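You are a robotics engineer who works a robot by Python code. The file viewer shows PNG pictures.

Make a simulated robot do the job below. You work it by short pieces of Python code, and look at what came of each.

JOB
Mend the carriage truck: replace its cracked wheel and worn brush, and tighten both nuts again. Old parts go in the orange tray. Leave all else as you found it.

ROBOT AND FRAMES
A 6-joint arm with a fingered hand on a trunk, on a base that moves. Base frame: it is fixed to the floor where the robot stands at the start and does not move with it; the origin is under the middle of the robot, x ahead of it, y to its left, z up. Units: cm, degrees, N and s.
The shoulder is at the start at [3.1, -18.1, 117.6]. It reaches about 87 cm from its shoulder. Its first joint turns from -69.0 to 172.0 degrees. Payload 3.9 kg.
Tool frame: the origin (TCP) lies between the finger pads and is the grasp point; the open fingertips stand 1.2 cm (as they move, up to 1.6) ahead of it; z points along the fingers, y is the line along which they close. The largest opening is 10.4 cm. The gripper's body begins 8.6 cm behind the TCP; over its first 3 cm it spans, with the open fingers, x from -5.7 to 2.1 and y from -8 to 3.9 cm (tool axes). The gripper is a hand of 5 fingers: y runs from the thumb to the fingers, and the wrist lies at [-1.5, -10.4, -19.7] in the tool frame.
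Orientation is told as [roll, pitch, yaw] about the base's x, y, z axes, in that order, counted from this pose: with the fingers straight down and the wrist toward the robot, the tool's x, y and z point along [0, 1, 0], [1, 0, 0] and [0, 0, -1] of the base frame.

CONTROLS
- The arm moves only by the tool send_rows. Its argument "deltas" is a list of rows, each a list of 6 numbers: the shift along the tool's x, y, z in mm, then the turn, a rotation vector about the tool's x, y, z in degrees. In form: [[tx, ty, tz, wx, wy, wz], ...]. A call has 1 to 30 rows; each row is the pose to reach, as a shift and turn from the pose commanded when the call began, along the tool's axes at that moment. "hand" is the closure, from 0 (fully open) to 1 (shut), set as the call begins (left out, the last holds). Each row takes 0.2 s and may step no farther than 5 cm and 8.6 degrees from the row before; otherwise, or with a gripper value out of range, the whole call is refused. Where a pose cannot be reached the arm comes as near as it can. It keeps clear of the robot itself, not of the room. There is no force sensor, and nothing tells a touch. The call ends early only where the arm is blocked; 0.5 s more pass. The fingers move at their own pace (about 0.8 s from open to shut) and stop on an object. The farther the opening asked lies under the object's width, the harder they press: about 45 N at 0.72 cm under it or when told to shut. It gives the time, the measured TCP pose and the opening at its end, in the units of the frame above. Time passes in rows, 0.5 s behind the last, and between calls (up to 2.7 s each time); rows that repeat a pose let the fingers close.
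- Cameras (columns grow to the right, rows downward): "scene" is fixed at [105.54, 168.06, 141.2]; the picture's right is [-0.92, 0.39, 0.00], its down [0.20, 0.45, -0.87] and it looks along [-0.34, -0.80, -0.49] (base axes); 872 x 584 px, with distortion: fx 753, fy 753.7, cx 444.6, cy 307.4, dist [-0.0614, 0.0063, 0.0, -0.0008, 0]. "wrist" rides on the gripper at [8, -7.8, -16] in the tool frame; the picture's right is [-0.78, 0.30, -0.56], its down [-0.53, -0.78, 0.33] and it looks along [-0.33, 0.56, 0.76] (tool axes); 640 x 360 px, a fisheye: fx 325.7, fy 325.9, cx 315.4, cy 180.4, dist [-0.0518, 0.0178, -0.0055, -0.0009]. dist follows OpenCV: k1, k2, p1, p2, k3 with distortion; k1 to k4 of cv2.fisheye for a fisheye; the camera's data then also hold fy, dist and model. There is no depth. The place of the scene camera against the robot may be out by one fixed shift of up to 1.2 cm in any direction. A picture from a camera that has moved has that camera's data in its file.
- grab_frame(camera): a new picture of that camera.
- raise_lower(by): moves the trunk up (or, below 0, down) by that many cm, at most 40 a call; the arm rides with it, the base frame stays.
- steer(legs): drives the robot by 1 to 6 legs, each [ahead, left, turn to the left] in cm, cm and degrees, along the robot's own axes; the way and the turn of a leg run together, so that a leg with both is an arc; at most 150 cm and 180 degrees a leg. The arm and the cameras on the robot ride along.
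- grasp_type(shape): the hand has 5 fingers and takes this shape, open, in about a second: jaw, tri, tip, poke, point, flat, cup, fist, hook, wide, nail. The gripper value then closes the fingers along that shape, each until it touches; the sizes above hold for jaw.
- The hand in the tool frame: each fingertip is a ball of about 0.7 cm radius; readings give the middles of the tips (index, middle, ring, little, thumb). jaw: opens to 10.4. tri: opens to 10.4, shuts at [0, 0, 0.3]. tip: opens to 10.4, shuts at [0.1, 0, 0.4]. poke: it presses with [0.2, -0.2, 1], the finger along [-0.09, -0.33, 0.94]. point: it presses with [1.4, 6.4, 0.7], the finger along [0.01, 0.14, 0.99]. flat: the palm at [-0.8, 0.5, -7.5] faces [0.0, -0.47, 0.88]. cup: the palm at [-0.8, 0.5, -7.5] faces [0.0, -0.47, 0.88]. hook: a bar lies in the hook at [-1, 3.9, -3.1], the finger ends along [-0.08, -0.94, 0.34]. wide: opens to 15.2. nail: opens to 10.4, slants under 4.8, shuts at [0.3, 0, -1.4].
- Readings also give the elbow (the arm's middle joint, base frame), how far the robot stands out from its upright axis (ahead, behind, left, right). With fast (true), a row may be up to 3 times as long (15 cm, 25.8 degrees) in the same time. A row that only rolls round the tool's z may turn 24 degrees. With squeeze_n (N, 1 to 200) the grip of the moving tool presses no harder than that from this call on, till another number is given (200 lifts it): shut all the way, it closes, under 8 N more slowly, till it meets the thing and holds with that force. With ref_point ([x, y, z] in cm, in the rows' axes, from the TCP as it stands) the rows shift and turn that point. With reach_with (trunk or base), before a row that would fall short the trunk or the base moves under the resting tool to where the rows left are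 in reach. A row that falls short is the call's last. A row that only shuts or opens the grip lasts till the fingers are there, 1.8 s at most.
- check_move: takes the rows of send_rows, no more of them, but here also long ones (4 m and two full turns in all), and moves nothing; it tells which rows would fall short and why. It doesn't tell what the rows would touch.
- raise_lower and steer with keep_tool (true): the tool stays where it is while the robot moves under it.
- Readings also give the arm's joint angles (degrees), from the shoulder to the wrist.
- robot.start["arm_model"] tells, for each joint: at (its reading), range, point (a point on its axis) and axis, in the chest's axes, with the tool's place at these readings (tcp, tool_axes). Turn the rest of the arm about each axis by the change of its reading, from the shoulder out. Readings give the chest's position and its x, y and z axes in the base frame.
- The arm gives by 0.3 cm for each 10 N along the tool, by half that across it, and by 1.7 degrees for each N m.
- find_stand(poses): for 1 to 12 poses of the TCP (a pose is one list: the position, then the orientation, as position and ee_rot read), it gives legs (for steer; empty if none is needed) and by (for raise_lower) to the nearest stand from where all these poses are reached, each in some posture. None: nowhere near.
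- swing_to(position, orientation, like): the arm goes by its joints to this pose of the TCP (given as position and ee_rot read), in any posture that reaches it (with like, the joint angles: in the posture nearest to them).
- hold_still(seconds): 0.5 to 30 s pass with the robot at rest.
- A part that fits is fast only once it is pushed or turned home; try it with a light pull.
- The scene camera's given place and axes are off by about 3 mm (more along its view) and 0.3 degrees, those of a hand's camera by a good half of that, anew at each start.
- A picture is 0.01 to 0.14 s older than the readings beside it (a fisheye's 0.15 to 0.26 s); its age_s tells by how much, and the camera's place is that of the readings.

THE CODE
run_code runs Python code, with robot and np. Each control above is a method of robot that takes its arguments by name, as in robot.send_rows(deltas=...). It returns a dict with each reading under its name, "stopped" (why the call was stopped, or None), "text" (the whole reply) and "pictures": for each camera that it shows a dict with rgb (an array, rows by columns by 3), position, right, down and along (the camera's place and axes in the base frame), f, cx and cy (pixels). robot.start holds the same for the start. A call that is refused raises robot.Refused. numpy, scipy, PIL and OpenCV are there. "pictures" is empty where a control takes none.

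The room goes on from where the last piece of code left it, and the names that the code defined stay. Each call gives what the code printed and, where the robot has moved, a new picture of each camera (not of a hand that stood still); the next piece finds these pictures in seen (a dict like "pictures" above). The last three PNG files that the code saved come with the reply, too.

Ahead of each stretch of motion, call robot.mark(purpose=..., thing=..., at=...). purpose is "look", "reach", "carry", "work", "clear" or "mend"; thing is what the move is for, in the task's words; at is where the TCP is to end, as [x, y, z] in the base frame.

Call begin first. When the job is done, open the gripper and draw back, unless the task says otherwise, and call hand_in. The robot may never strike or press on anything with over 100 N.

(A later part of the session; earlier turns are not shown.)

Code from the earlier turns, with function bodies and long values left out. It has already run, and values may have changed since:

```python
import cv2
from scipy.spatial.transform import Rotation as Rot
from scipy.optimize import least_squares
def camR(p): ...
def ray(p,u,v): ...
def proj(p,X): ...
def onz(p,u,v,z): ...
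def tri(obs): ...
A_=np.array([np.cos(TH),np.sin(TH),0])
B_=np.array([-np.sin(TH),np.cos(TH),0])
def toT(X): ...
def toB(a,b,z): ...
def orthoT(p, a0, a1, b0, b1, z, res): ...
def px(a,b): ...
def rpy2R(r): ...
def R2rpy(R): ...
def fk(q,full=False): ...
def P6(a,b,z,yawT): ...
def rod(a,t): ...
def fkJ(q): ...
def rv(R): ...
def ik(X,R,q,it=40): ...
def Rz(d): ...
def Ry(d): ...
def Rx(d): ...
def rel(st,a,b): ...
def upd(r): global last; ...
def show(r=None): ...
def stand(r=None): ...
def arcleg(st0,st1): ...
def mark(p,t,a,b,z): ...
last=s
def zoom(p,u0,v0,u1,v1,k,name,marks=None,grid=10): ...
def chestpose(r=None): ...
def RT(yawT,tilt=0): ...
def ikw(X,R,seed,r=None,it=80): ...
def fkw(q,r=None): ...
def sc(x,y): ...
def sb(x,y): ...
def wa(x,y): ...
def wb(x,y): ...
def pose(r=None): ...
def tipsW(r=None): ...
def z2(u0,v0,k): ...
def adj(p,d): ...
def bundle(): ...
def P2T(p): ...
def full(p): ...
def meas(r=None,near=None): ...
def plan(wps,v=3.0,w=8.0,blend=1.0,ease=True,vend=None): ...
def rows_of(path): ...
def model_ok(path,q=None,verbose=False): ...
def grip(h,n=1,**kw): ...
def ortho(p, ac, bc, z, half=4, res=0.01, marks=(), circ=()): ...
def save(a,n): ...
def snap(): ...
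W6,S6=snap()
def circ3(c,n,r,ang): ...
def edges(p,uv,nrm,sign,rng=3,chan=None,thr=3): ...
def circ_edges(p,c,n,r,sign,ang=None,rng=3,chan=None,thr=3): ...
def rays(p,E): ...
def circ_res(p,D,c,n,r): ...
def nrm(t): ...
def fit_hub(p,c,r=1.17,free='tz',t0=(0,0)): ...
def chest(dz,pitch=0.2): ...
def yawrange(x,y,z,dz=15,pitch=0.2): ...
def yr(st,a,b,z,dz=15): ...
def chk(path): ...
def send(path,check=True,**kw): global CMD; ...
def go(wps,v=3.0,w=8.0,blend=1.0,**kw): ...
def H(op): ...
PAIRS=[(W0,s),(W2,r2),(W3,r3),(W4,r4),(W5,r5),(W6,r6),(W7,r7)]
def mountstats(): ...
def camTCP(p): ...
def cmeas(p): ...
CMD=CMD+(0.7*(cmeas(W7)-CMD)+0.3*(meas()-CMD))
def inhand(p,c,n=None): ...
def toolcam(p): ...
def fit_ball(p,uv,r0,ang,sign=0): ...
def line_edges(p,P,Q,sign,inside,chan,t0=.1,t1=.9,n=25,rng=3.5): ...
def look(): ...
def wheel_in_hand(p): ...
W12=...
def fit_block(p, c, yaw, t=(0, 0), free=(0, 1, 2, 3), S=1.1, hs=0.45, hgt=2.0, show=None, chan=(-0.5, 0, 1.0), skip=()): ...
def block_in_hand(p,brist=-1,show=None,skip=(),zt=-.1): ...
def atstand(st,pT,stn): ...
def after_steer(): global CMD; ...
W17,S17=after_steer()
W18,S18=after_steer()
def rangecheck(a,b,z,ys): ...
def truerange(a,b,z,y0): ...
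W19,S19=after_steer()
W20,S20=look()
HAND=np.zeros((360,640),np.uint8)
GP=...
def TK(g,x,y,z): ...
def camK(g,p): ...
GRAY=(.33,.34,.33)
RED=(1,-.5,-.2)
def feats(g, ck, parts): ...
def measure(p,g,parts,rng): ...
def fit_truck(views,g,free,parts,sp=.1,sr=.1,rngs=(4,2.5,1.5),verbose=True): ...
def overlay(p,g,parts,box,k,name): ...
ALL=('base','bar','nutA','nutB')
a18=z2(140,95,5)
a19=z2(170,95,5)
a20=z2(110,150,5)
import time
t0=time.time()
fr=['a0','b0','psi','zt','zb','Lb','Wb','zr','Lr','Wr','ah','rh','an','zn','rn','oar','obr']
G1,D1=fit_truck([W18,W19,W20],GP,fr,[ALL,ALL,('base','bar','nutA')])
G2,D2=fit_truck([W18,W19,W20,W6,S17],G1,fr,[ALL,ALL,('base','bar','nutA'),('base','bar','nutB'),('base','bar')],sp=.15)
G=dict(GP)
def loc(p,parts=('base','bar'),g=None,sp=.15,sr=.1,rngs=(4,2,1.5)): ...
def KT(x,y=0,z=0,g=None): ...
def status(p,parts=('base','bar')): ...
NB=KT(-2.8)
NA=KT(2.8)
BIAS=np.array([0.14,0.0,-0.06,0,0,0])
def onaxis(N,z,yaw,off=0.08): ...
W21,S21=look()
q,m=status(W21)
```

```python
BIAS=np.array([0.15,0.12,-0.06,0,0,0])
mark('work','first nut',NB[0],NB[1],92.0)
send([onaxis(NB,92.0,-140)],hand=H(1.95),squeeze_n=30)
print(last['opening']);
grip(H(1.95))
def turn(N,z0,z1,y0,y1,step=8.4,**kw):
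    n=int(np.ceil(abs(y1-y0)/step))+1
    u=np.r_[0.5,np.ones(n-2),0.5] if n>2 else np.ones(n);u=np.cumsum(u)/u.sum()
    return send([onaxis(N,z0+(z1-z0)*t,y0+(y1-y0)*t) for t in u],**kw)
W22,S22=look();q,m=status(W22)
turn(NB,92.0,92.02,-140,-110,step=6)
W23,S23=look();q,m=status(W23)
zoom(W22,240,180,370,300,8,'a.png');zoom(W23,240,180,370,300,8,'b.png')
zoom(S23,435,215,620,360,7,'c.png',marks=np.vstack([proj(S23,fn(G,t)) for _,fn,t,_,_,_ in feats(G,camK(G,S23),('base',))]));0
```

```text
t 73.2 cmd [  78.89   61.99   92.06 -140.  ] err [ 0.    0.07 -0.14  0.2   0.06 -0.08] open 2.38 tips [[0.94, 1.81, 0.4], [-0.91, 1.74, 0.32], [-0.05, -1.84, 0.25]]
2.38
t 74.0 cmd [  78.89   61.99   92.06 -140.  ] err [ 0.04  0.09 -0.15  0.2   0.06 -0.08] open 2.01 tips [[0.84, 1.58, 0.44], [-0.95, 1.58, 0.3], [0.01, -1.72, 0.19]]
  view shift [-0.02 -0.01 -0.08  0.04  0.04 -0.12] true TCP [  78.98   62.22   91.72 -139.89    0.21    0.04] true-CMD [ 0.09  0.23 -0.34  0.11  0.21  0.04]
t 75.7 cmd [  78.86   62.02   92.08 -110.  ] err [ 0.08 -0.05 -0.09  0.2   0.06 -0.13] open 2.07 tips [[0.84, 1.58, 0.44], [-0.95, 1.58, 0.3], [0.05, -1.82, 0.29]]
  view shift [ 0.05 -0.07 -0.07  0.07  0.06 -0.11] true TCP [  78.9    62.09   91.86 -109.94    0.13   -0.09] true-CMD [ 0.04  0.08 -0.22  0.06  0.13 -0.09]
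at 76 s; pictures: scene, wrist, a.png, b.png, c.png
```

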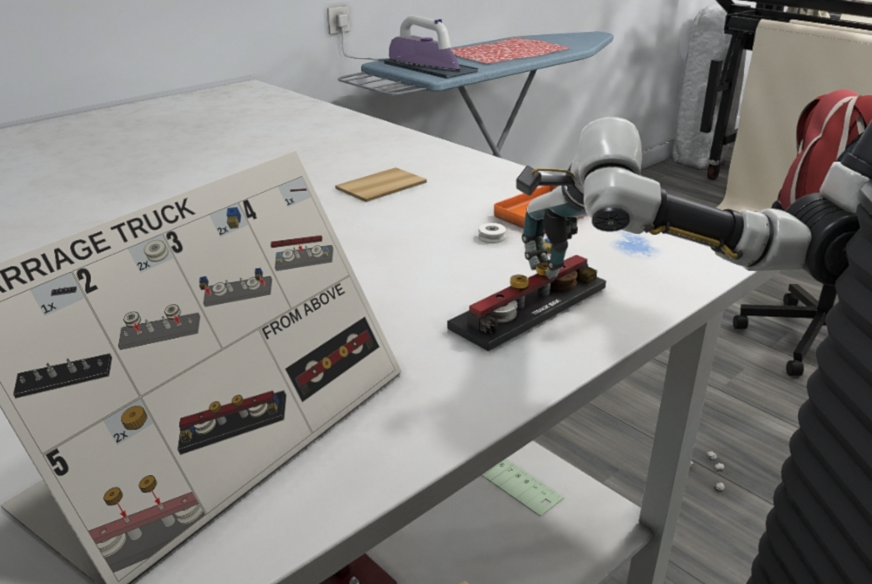

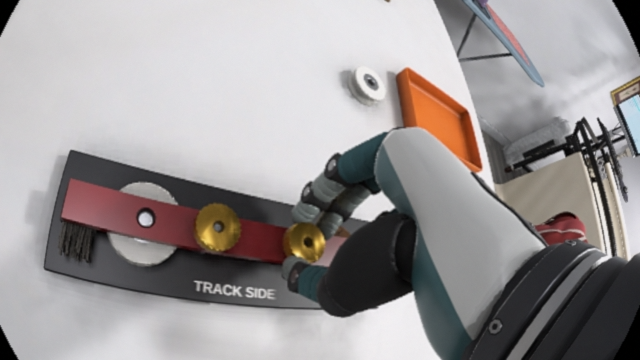

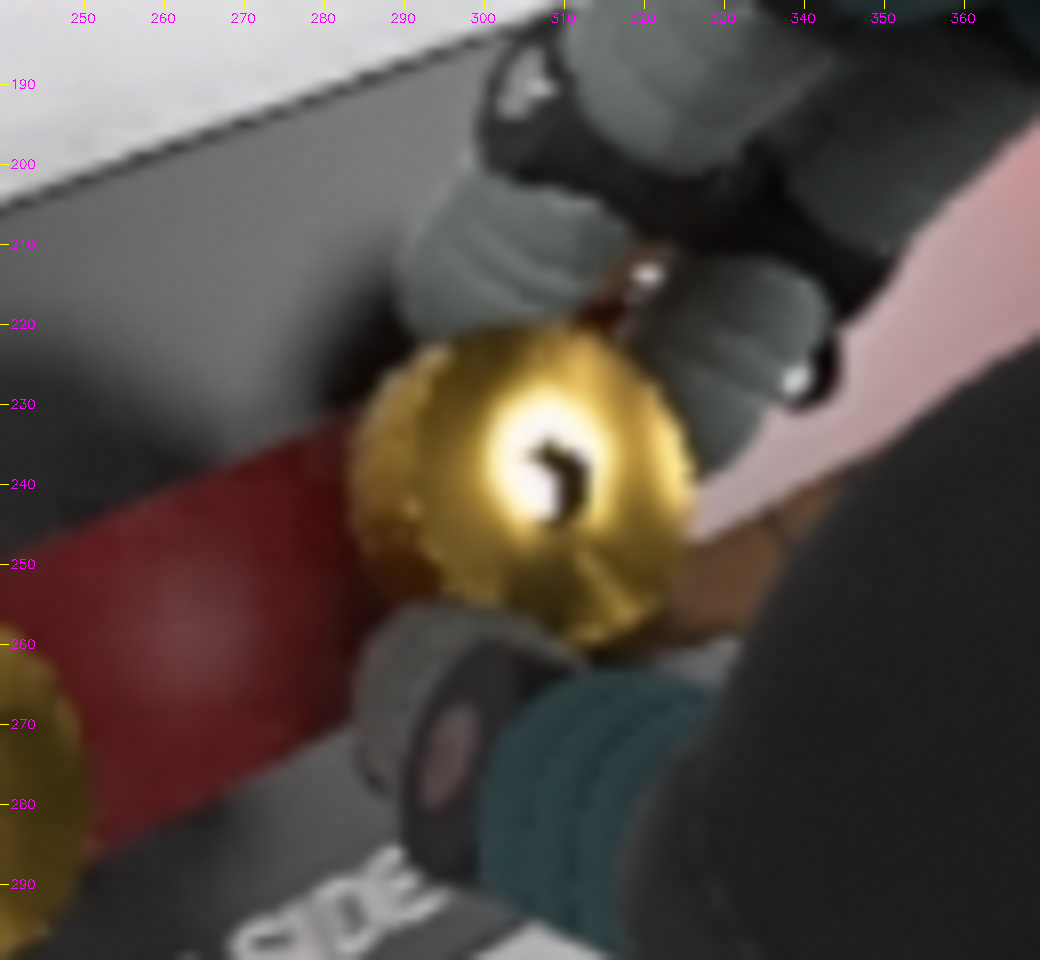

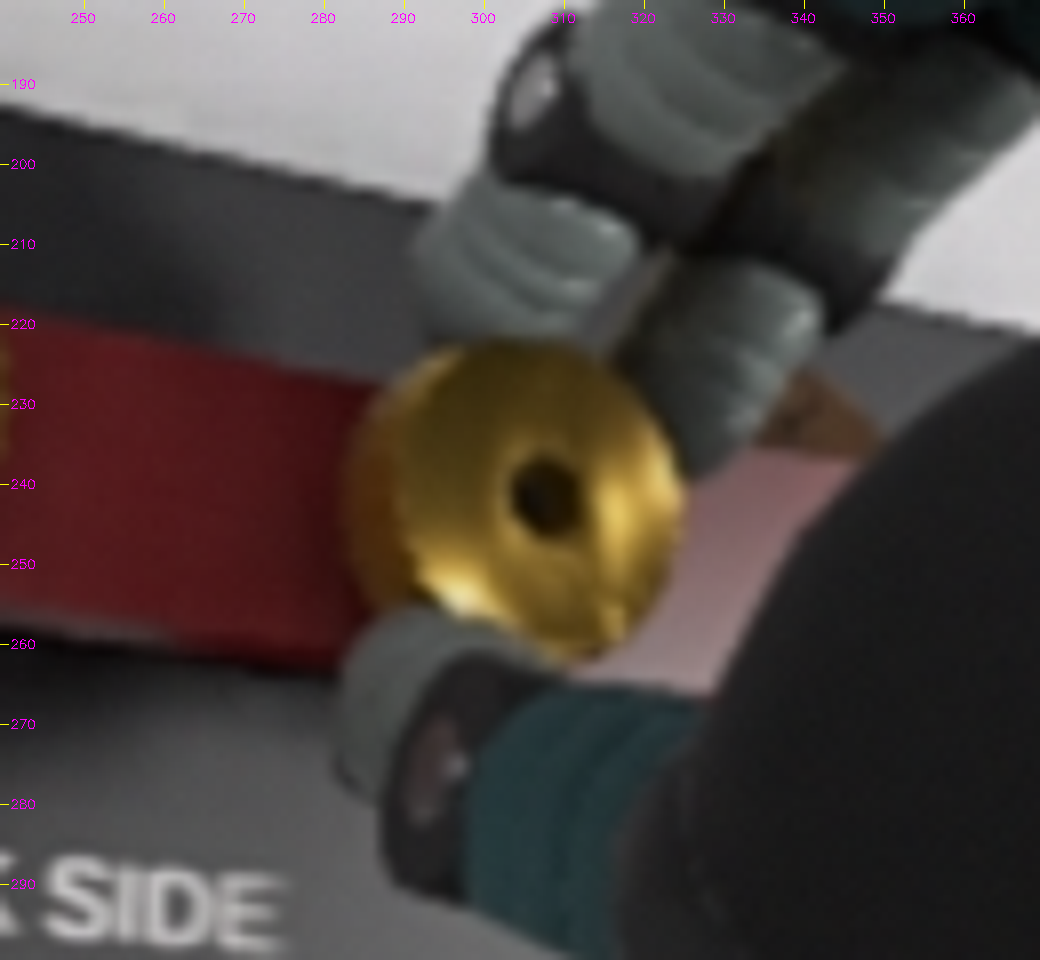

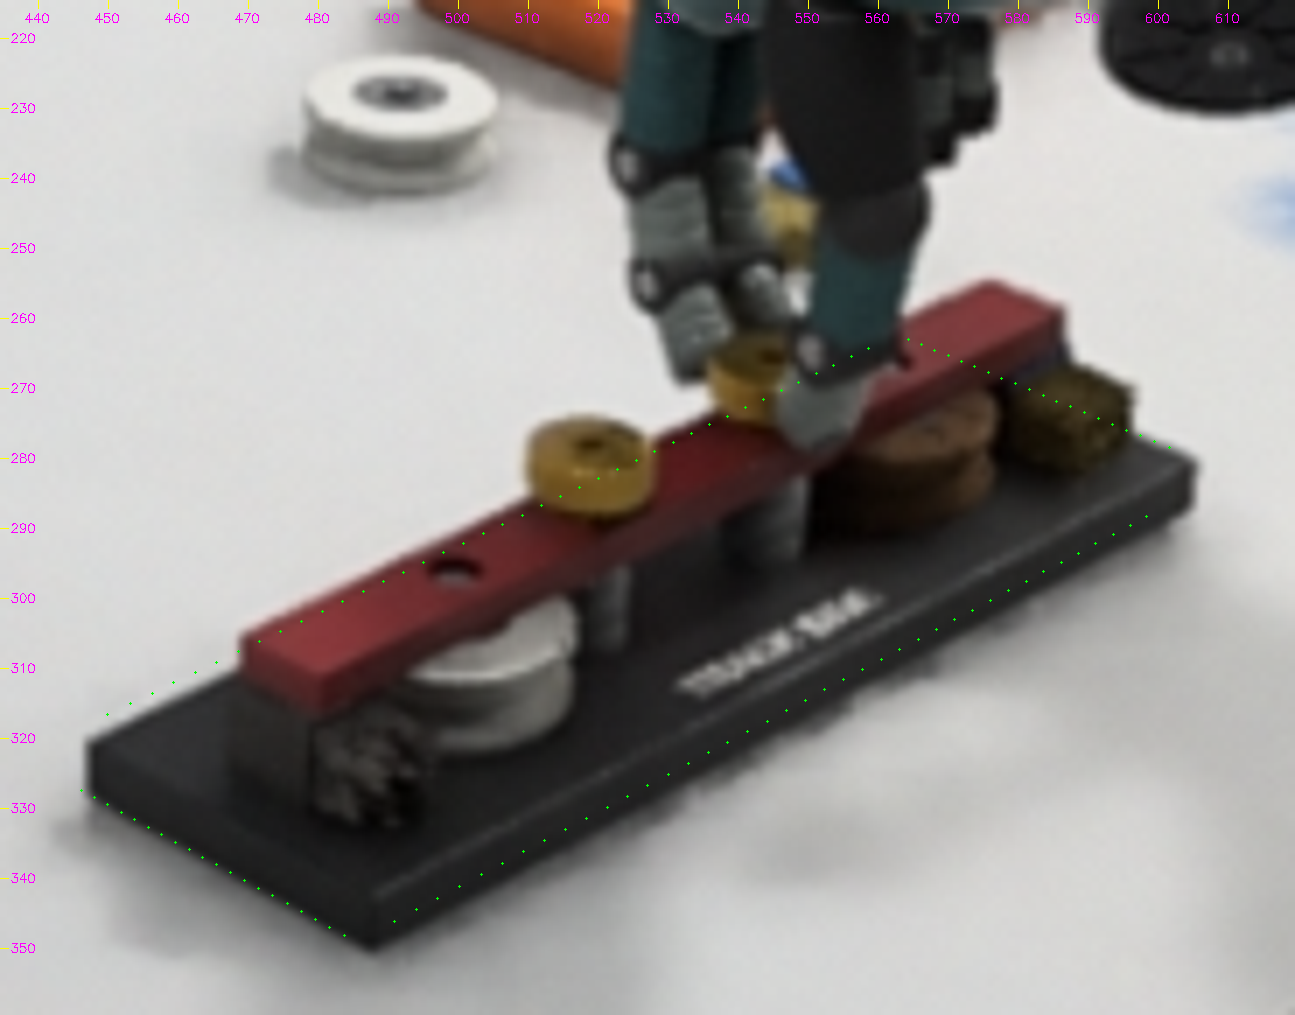

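```python
BIAS=np.array([0.09,0.10,-0.15,0,0,0])
turn(NB,91.93,92.05,-110,55)
W24,S24=look();q,m=status(W24)
zoom(W24,240,180,370,300,8,'a.png')
zoom(S24,490,215,610,315,9,'b.png');0
```

```text
t 80.5 cmd [78.84 61.9  92.2  55.  ] err [ 0.02 -0.03 -0.1  -0.    0.25  0.19] open 1.95 tips [[0.85, 1.77, 0.4], [-0.9, 1.75, 0.3], [0.11, -1.73, 0.24]]
  view shift [ 0.    0.11 -0.07  0.    0.01 -0.05] true TCP [79.08 61.97 92.04 54.93  0.19  0.41] true-CMD [ 0.23  0.07 -0.16 -0.07  0.19  0.41]
at 80 s; pictures: scene, wrist, a.png, b.png
```

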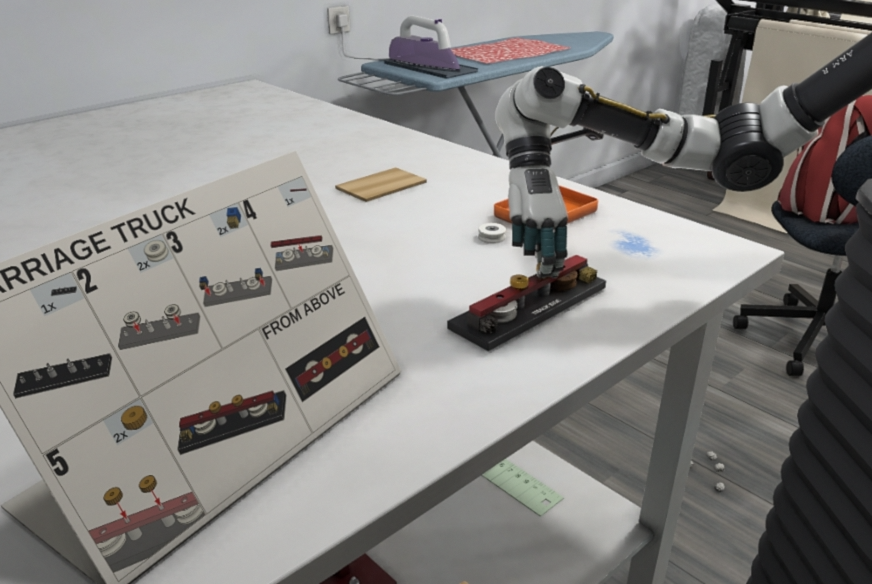

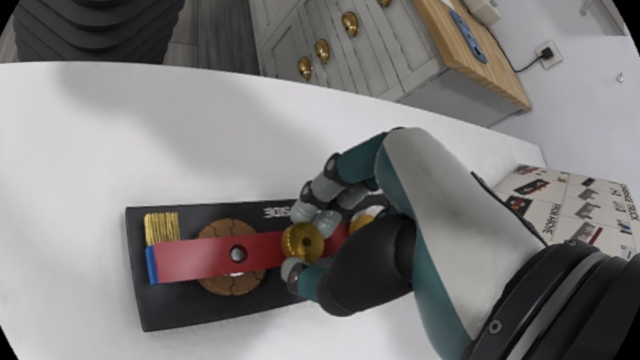

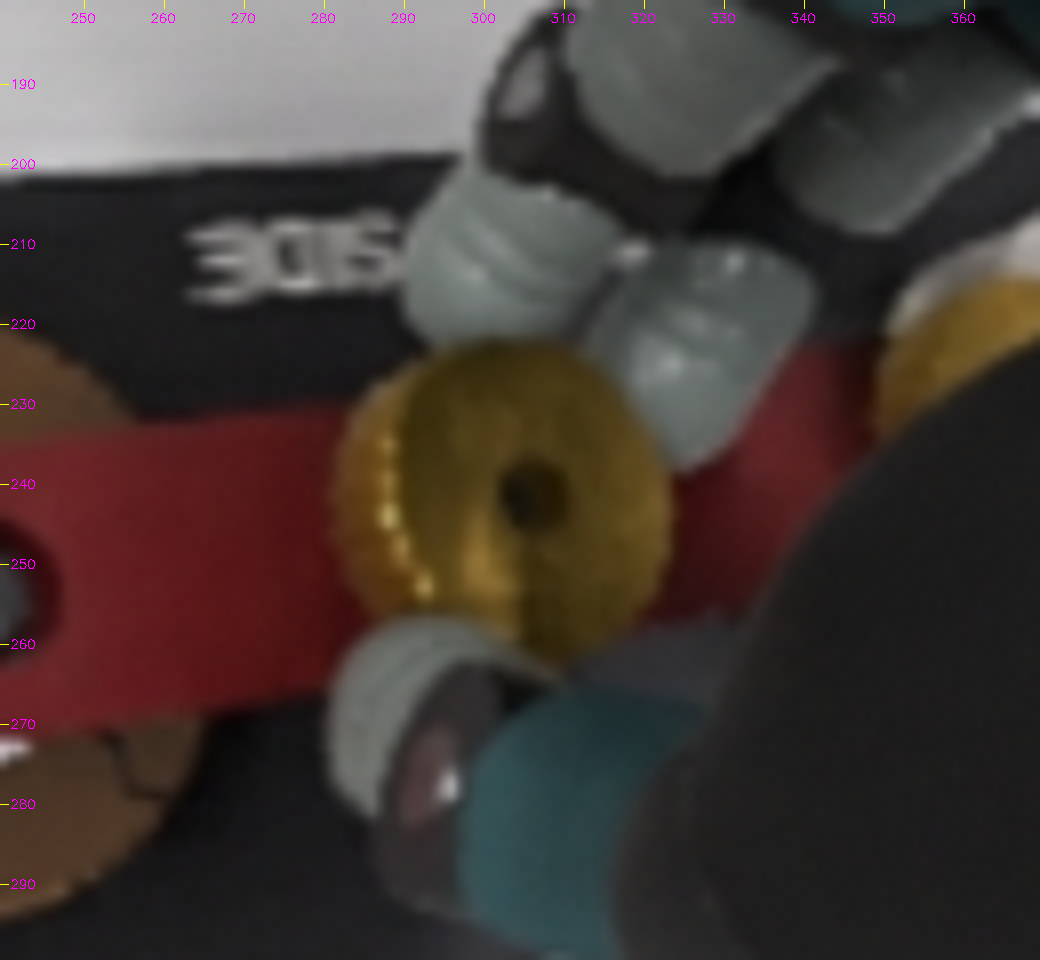

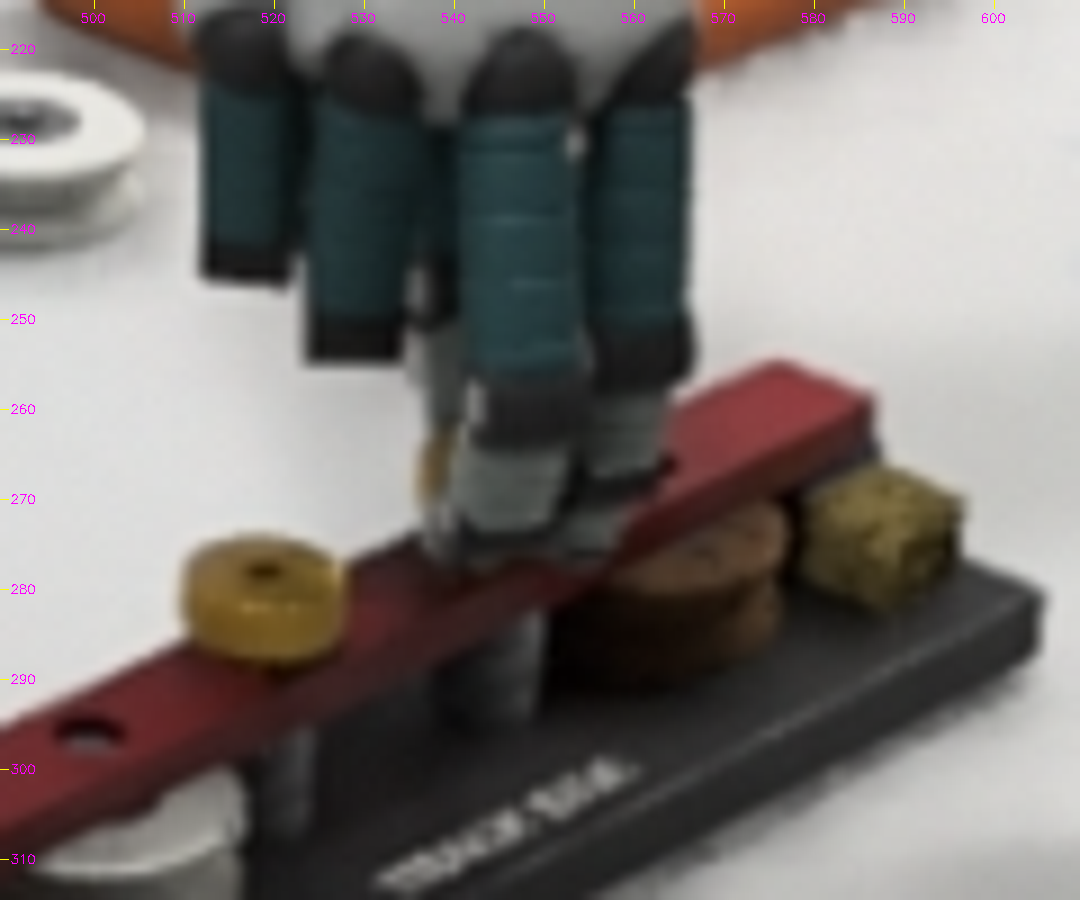

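```python
def nut_z(q,N,z0,show=None):
    z=z0
    for it in range(3):
        c=toB(N[0],N[1],z);E=circ_edges(q,c,[0,0,1],.317,+1,ang=np.arange(0,360,15),rng=3 if it==0 else 2,chan=(.6,.6,-.8),thr=1.5)
        D=rays(q,E)
        o=least_squares(lambda x:circ_res(q,D,toB(x[0],x[1],z),np.array([0,0,1.]),x[2]),[N[0],N[1],.317],loss='soft_l1',f_scale=.02)
        P=toB(o.x[0],o.x[1],z);O=np.array(q['position']);d=P-O
        Nb=toB(N[0],N[1],0);t=((Nb-O)[:2]@d[:2])/(d[:2]@d[:2]);Xc=O+t*d;z=Xc[2];miss=np.cross(np.r_[d[:2],0]/np.linalg.norm(d[:2]),np.r_[(Nb-Xc)[:2],0])[2]
    print('  nut top z %.2f miss %.2f r %.2f n %d'%(z,miss,o.x[2],len(E)))
    if show: zoom(q,240,180,370,300,7,show,marks=np.vstack([proj(q,circ3(toB(N[0],N[1],z),[0,0,1],r,np.radians(np.arange(0,360,10)))) for r in (.317,1.3)]))
    return z
nut_z(loc(W23)[0],NB,91.65);nut_z(q,NB,91.7)
def back(N,z0,z1,y0,y1,op=3.7,step=14):
    # open, then swing back (pure roll about the tool's z may be quicker)
    n=int(np.ceil(abs(y1-y0)/step))+1;u=np.r_[0.4,np.ones(n-2),0.5];u=np.cumsum(u)/u.sum()
    path=[CMD.copy()]*3+[onaxis(N,z0+(z1-z0)*t,y0+(y1-y0)*t) for t in u]
    return send(path,hand=H(op),fast=True)
back(NB,92.05,92.1,55,-140)
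W25,S25=look();q,m=status(W25);nut_z(q,NB,91.7,'a.png')
zoom(S25,490,215,610,315,9,'b.png');0
```

```text
nut top z 91.68 miss 0.01 r 0.32 n 23
  nut top z 91.70 miss 0.00 r 0.30 n 24
would fall short: row 17, 18 (row 17: joint 5 at its end (1 is at the shoulder); short by 0.1 cm and 161.0 degrees; another posture of the arm reaches the last pose; with reach_with the robot looks for a place from which the rows are in reach)
fingertips at the last pose, as now bent (base frame): [[53.7, 82.8, 91.8], [52.2, 83.8, 91.9], [51.9, 86.6, 98.4], [51.0, 87.2, 99.0], [54.7, 86.2, 91.9]]
Traceback (most recent call last):
  File "code49", line 19, in <module>
    back(NB,92.05,92.1,55,-140)
    ~~~~^^^^^^^^^^^^^^^^^^^^^^^
  File "code49", line 18, in back
    return send(path,hand=H(op),fast=True)
  File "code25", line 10, in send
    if 'every row is in reach' not in o['text']: print(o['text']); raise RuntimeError('check')
                                                                   ^^^^^^^^^^^^^^^^^^^^^^^^^^^
RuntimeError: check
at 80 s; pictures: scene, wrist
```

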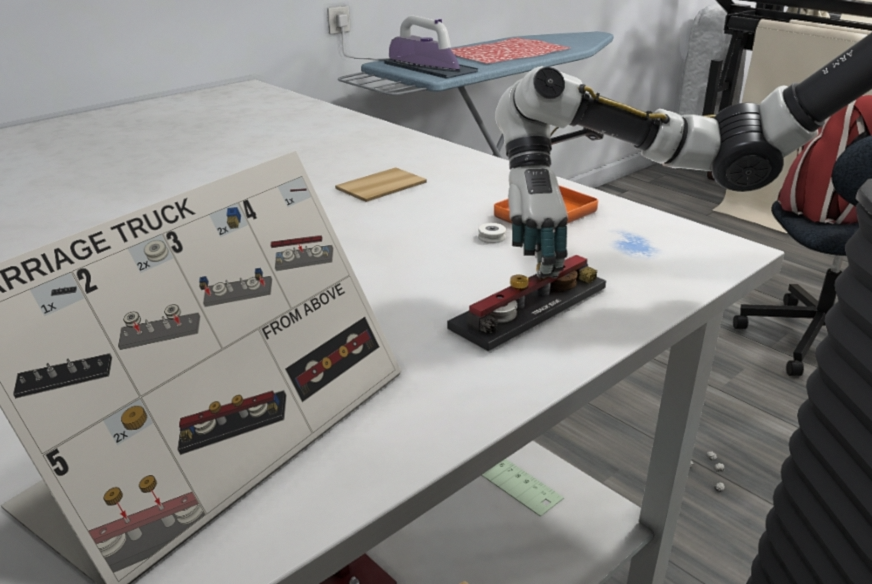

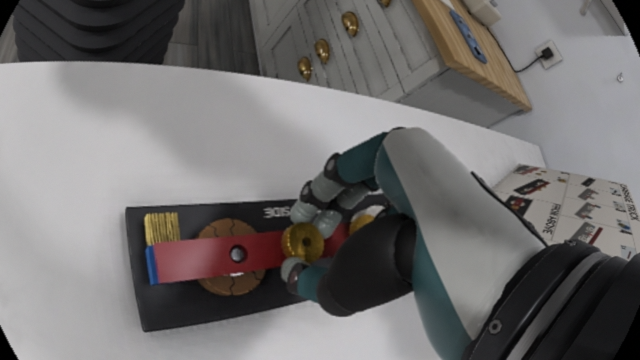

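```python
def rows_of(path):
    X0,Rc=P2T(CMD); rows=[];prev=np.zeros(3)
    for p in path:
        X,R=P2T(p);w=Rot.from_matrix(Rc.T@R).as_rotvec(degrees=True);n=np.linalg.norm(w)
        if n>1:
            w2=w*(n-360)/n
            if np.linalg.norm(w2-prev)<np.linalg.norm(w-prev): w=w2
        prev=w;rows.append([float(x) for x in np.r_[10*Rc.T@(X-X0),w]])
    return rows
back(NB,92.05,92.05,55,-140)
W25,S25=look();q,m=status(W25);nut_z(q,NB,91.7,'a.png')
zoom(S25,490,215,610,315,9,'b.png');0
```

```text
t 85.3 cmd [  78.95   62.01   92.2  -140.  ] err [ 0.11 -0.13  0.   -0.   -0.04  0.36] open 3.9 tips [[0.72, 2.67, 0.26], [-0.78, 2.61, 0.3], [0.06, -2.75, 0.3]]
  view shift [-0.02  0.1   0.11  0.   -0.    0.05] true TCP [  79.08   62.21   92.25 -140.21    0.16    0.3 ] true-CMD [ 0.13  0.2   0.05 -0.21  0.16  0.3 ]
  nut top z 91.73 miss 0.10 r 0.34 n 21
at 85 s; pictures: scene, wrist, a.png, b.png
```

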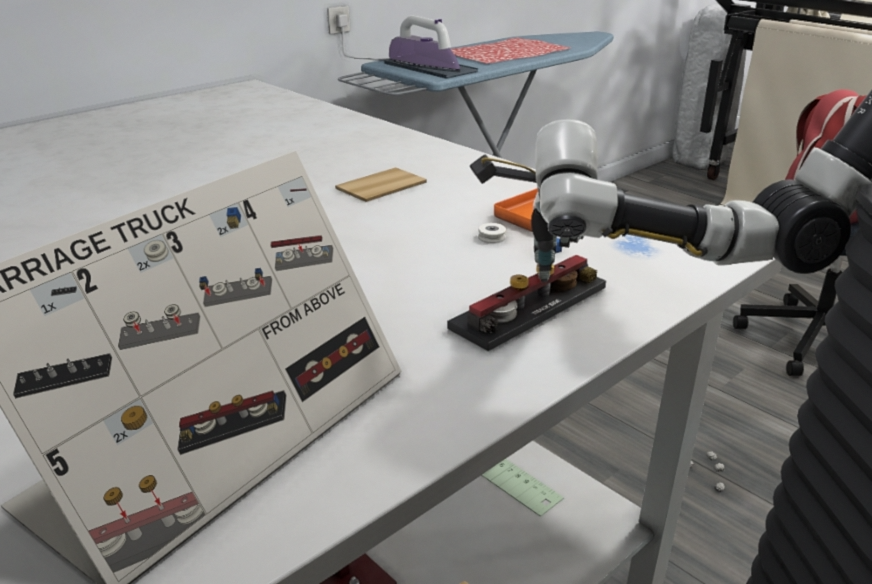

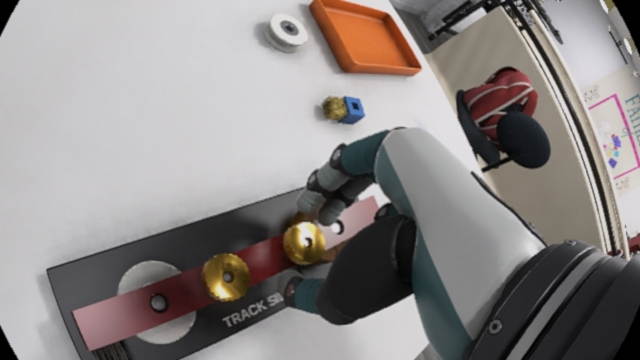

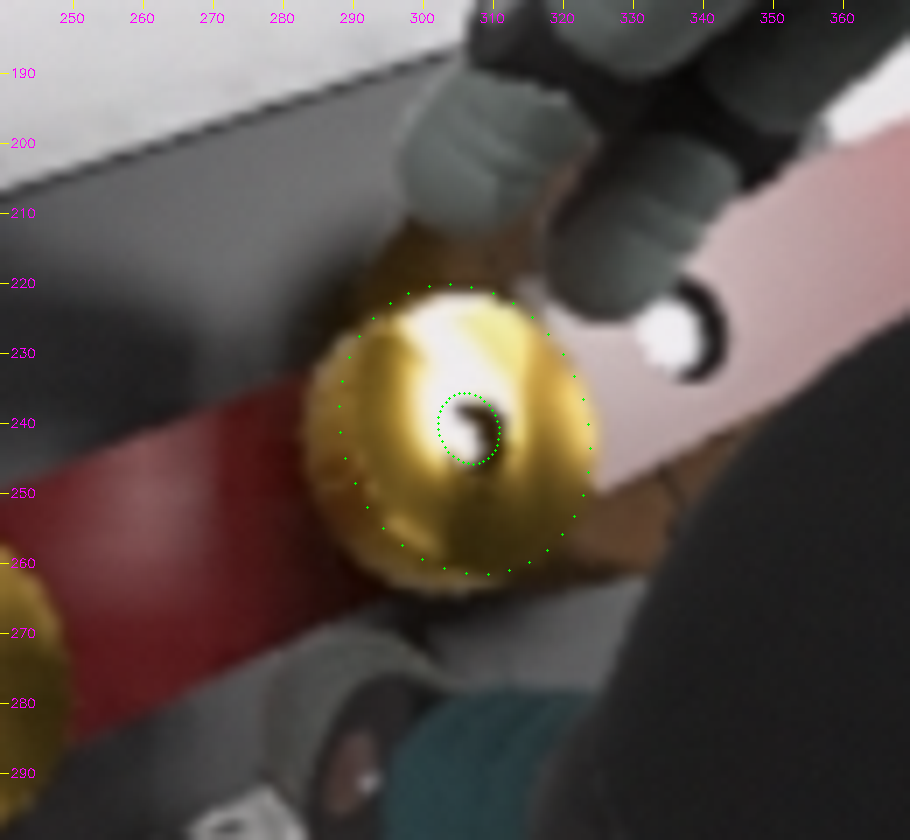

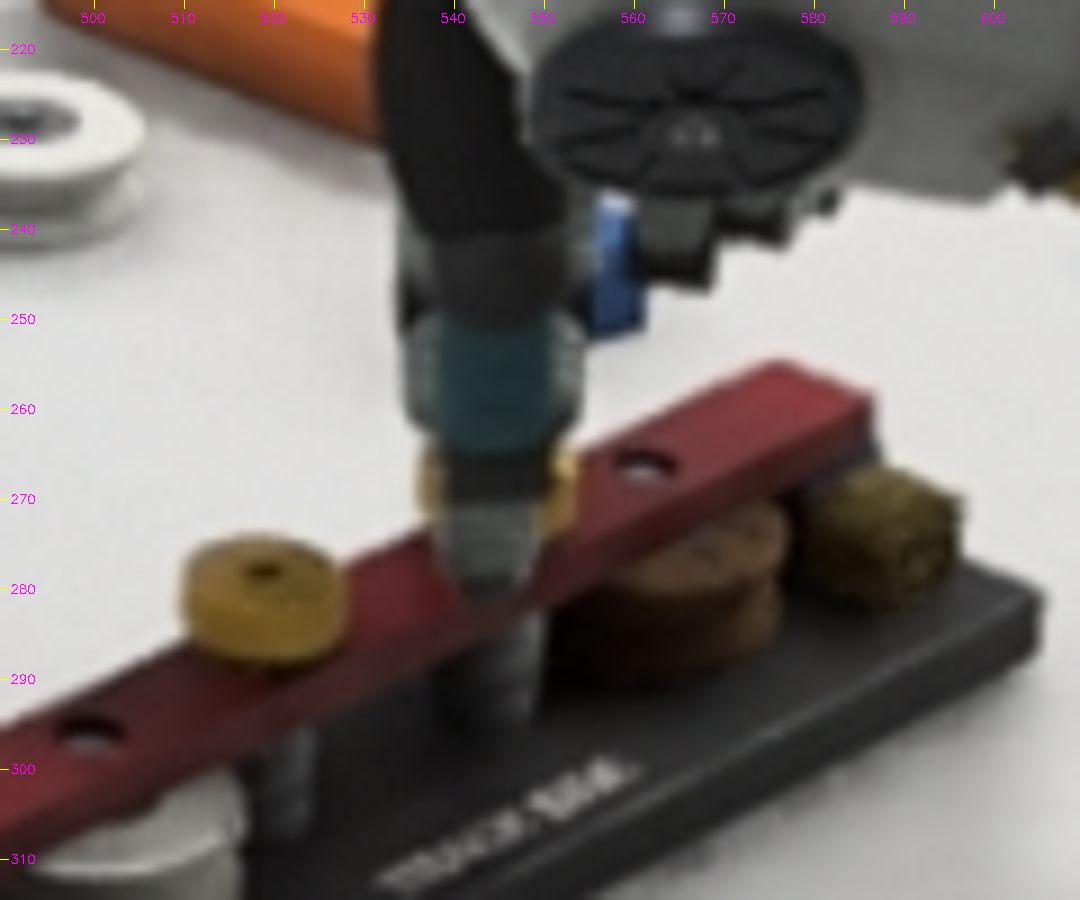

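```python
BIAS=np.array([0.12,0.08,-0.1,0,0,0])
def stroke(N,zs,ze,y0,y1,ask=1.85,sq=30):
    n=int(np.ceil(abs(y1-y0)/8.4))+1;u=np.r_[0.5,np.ones(n-2),0.5];u=np.cumsum(u)/u.sum()
    path=[onaxis(N,zs,y0)]*4+[onaxis(N,zs+(ze-zs)*t,y0+(y1-y0)*t) for t in u]
    return send(path,hand=H(ask),squeeze_n=sq)
stroke(NB,92.0,92.35,-140,55)
W,S_=look();q,m=status(W);zB=nut_z(q,NB,91.85,'a.png')
zoom(S_,490,215,610,315,9,'b.png');0
```

```text
t 91.6 cmd [78.81 61.92 92.45 55.  ] err [ 0.12 -0.11 -0.13  0.3   0.16 -0.11] open 1.97 tips [[0.93, 1.65, 0.36], [-0.8, 1.6, 0.4], [-0.01, -1.85, 0.32]]
  view shift [-0.11  0.25  0.06 -0.02  0.04 -0.02] true TCP [79.03 61.95 92.28 54.99  0.11 -0.08] true-CMD [ 0.21  0.04 -0.17 -0.01  0.11 -0.08]
  nut top z 91.77 miss 0.01 r 0.31 n 24
at 92 s; pictures: scene, wrist, a.png, b.png
```

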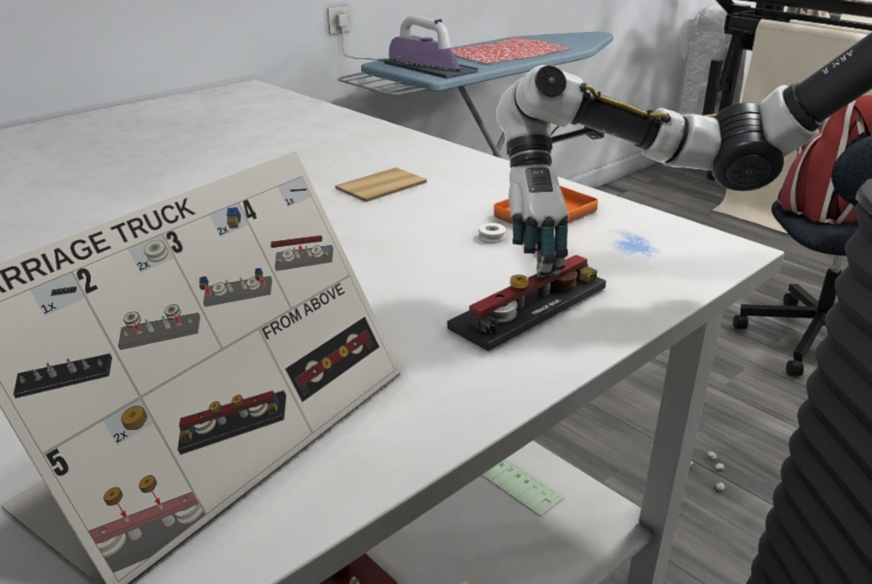

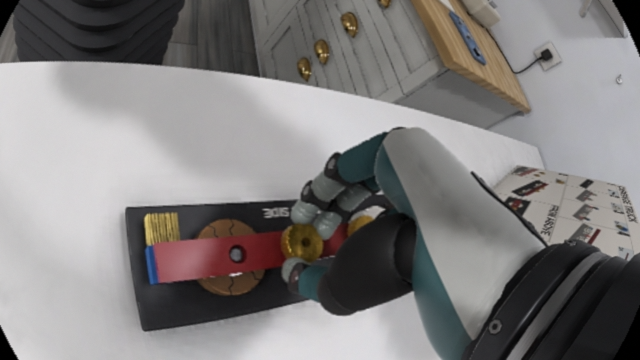

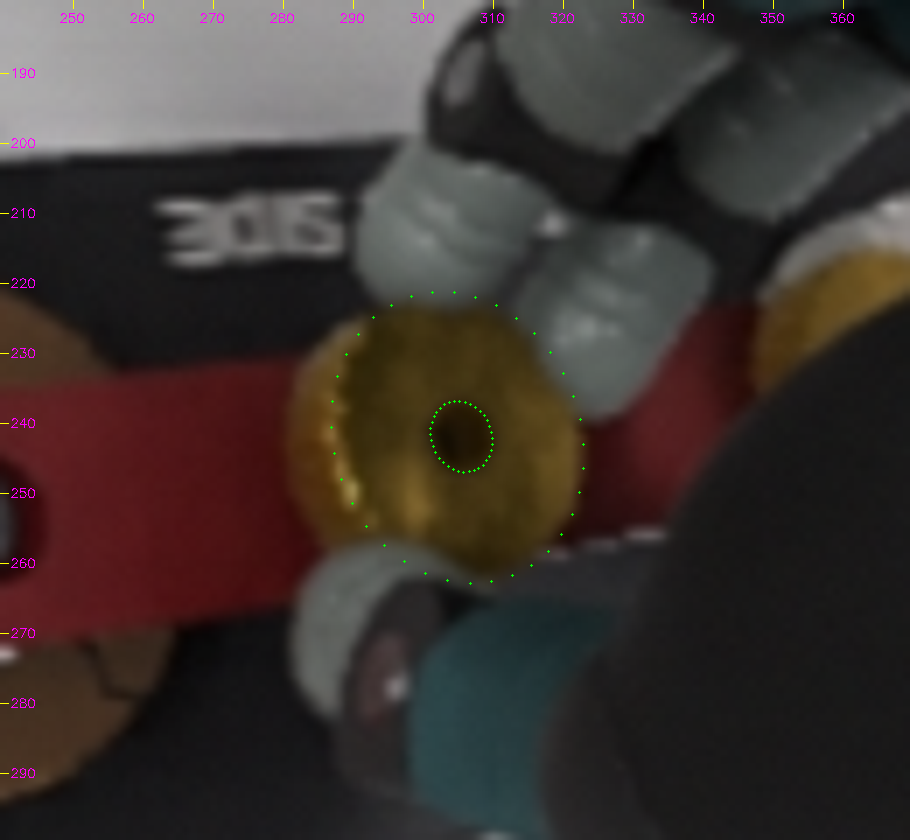

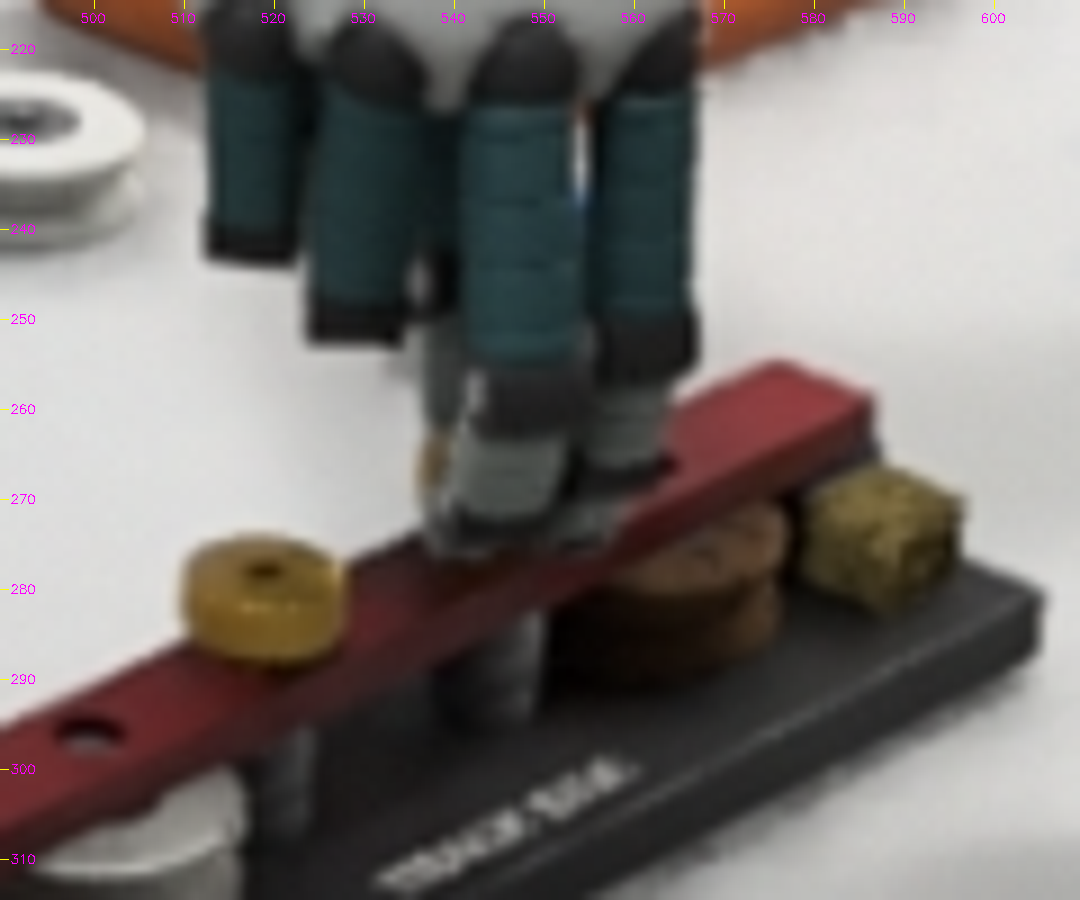

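```python
BIAS=np.array([0.14,0.06,-0.12,0,0,0])
def unscrew(N,z,nmax,parts=('base','bar')):
    for i in range(nmax):
        back(N,CMD[2]+BIAS[2],z+0.15,55,-140)
        stroke(N,z+0.15,z+0.45,-140,55)
        W,S_=look();q,m=status(W,parts);z2_=nut_z(q,N,z+.1,'a.png')
        zoom(S_,470,215,610,325,8,'b.png')
        print('   rise %.2f, top below TCP %.2f'%(z2_-z,m[2]-z2_))
        free=z2_-z>0.17;z=z2_
        if free or last['opening']<1.7: break
    return z,free
zB,free=unscrew(NB,zB,2)
```

```text
t 96.3 cmd [  78.9    62.05   92.04 -140.  ] err [ 0.02  0.11 -0.05 -0.2   0.17  0.27] open 3.87 tips [[0.93, 2.63, 0.41], [-0.9, 2.59, 0.43], [-0.04, -2.71, 0.3]]
t 103.5 cmd [78.79 61.94 92.34 55.  ] err [ 0.07  0.01 -0.2   0.1   0.14  0.02] open 1.97 tips [[0.85, 1.57, 0.4], [-0.87, 1.58, 0.42], [-0.01, -1.86, 0.29]]
  view shift [ 0.    0.08  0.04 -0.04  0.03 -0.1 ] true TCP [79.03 62.04 92.19 55.07  0.14  0.08] true-CMD [ 0.24  0.1  -0.15  0.07  0.14  0.08]
  nut top z 91.81 miss 0.00 r 0.32 n 24
   rise 0.05, top below TCP 0.38
t 108.3 cmd [  78.9    62.05   92.08 -140.  ] err [ 0.07 -0.08  0.06 -0.2  -0.22 -0.05] open 3.71 tips [[0.89, 2.53, 0.38], [-0.95, 2.58, 0.38], [0.03, -2.7, 0.33]]
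t 115.3 cmd [78.79 61.94 92.38 55.  ] err [ 0.06  0.05 -0.06 -0.1   0.3  -0.09] open 1.88 tips [[0.85, 1.62, 0.42], [-0.95, 1.58, 0.39], [0.1, -1.65, 0.23]]
  view shift [-0.1   0.16  0.01 -0.03  0.03  0.01] true TCP [79.   62.02 92.27 54.81  0.18 -0.01] true-CMD [ 0.2   0.08 -0.12 -0.19  0.18 -0.01]
  nut top z 91.86 miss 0.00 r 0.32 n 24
   rise 0.05, top below TCP 0.41
at 115 s; pictures: scene, wrist, a.png, b.png
```

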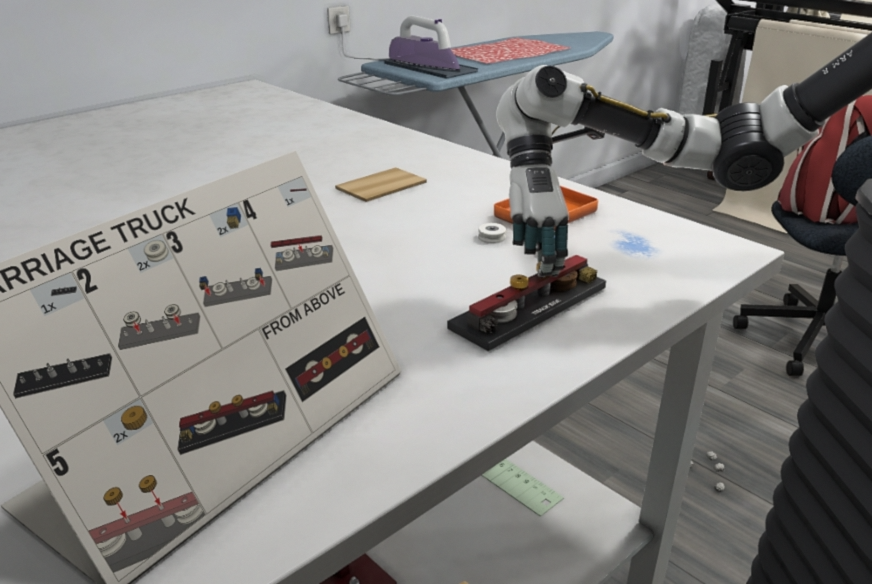

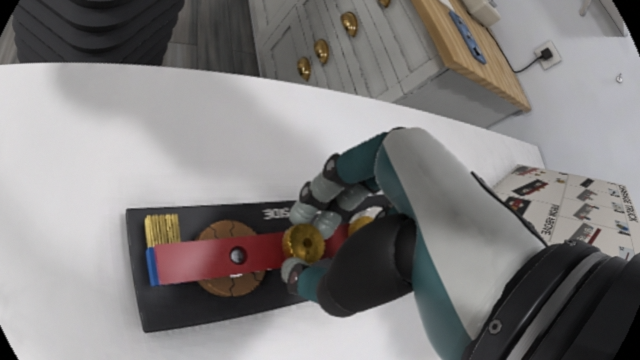

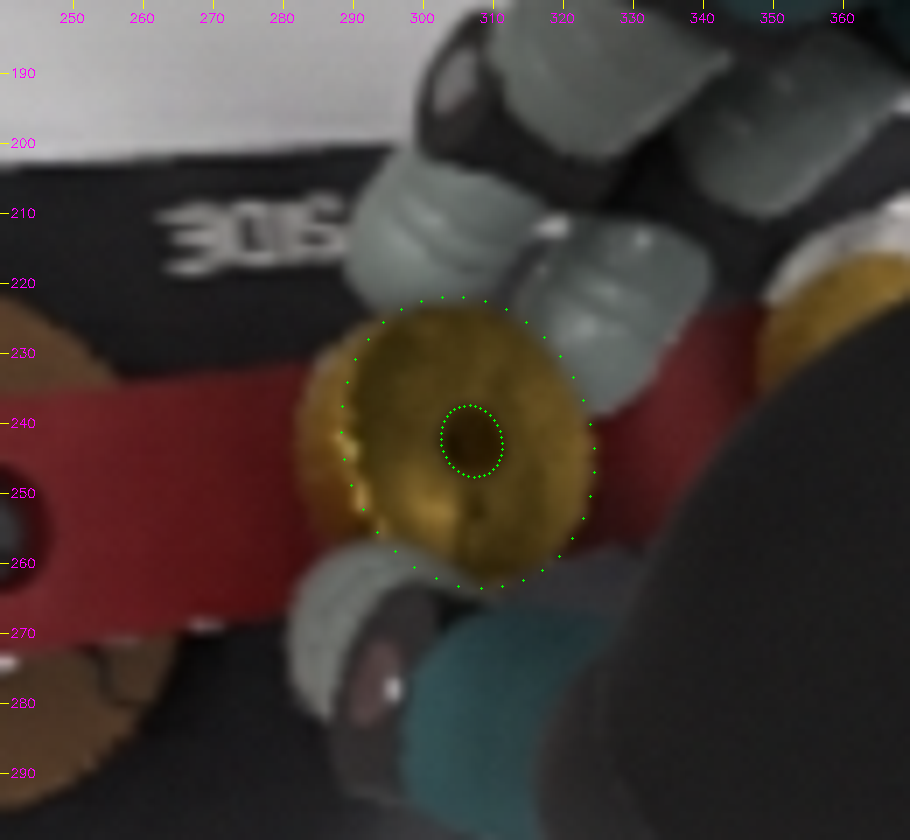

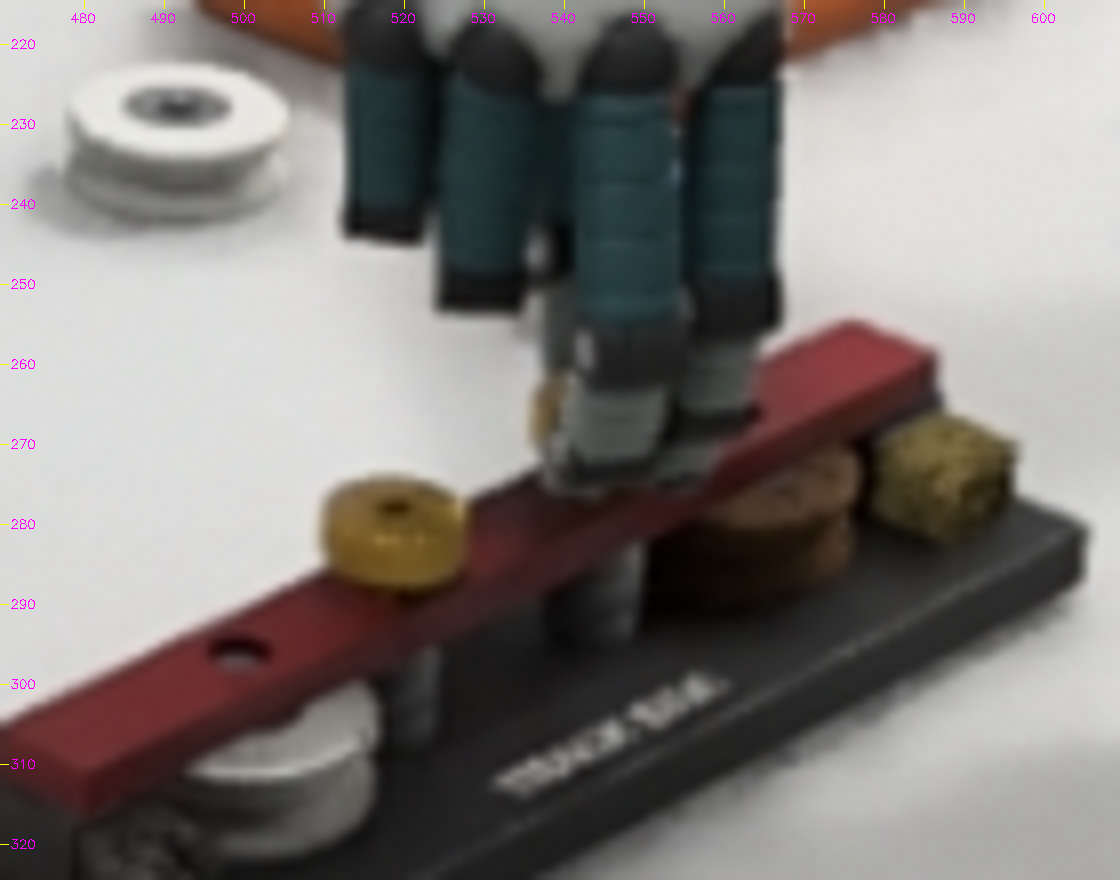

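```python
p=CMD+[0,0,.4,0,0,0];send([(CMD+p)/2,p])
W,S_=look();q,m=status(W);z2_=nut_z(q,NB,zB+.2,'a.png');print(z2_-zB,m[2]-z2_)
ims=[]
for w,r in PAIRS[-9:]:
    a=zoom(w,278,215,335,272,6,None,grid=0).astype(float);a=255*(a/ a.max())**.8
    a=a.astype(np.uint8).copy();cv2.putText(a,'%.0f t%.0f'%(r['ee_rot'][2]-19.5,r['time_s']),(5,20),0,.6,(0,255,0),2);ims.append(a)
save(np.vstack([np.hstack(ims[i:i+3]) for i in (0,3,6)]),'b.png')
```

```text
t 116.2 cmd [78.79 61.94 92.78 55.  ] err [-0.02 -0.15 -0.24 -0.2   0.28  0.05] open 1.96 tips [[0.85, 1.62, 0.42], [-0.91, 1.73, 0.34], [0.11, -1.8, 0.33]]
  view shift [ 0.03  0.09 -0.05 -0.05  0.01  0.01] true TCP [78.97 61.98 92.43 54.69  0.19  0.13] true-CMD [ 0.18  0.04 -0.35 -0.31  0.19  0.13]
  nut top z 91.86 miss 0.01 r 0.32 n 24
0.003030376531526713 0.5714573876233686
at 116 s; pictures: scene, wrist, a.png, b.png
```

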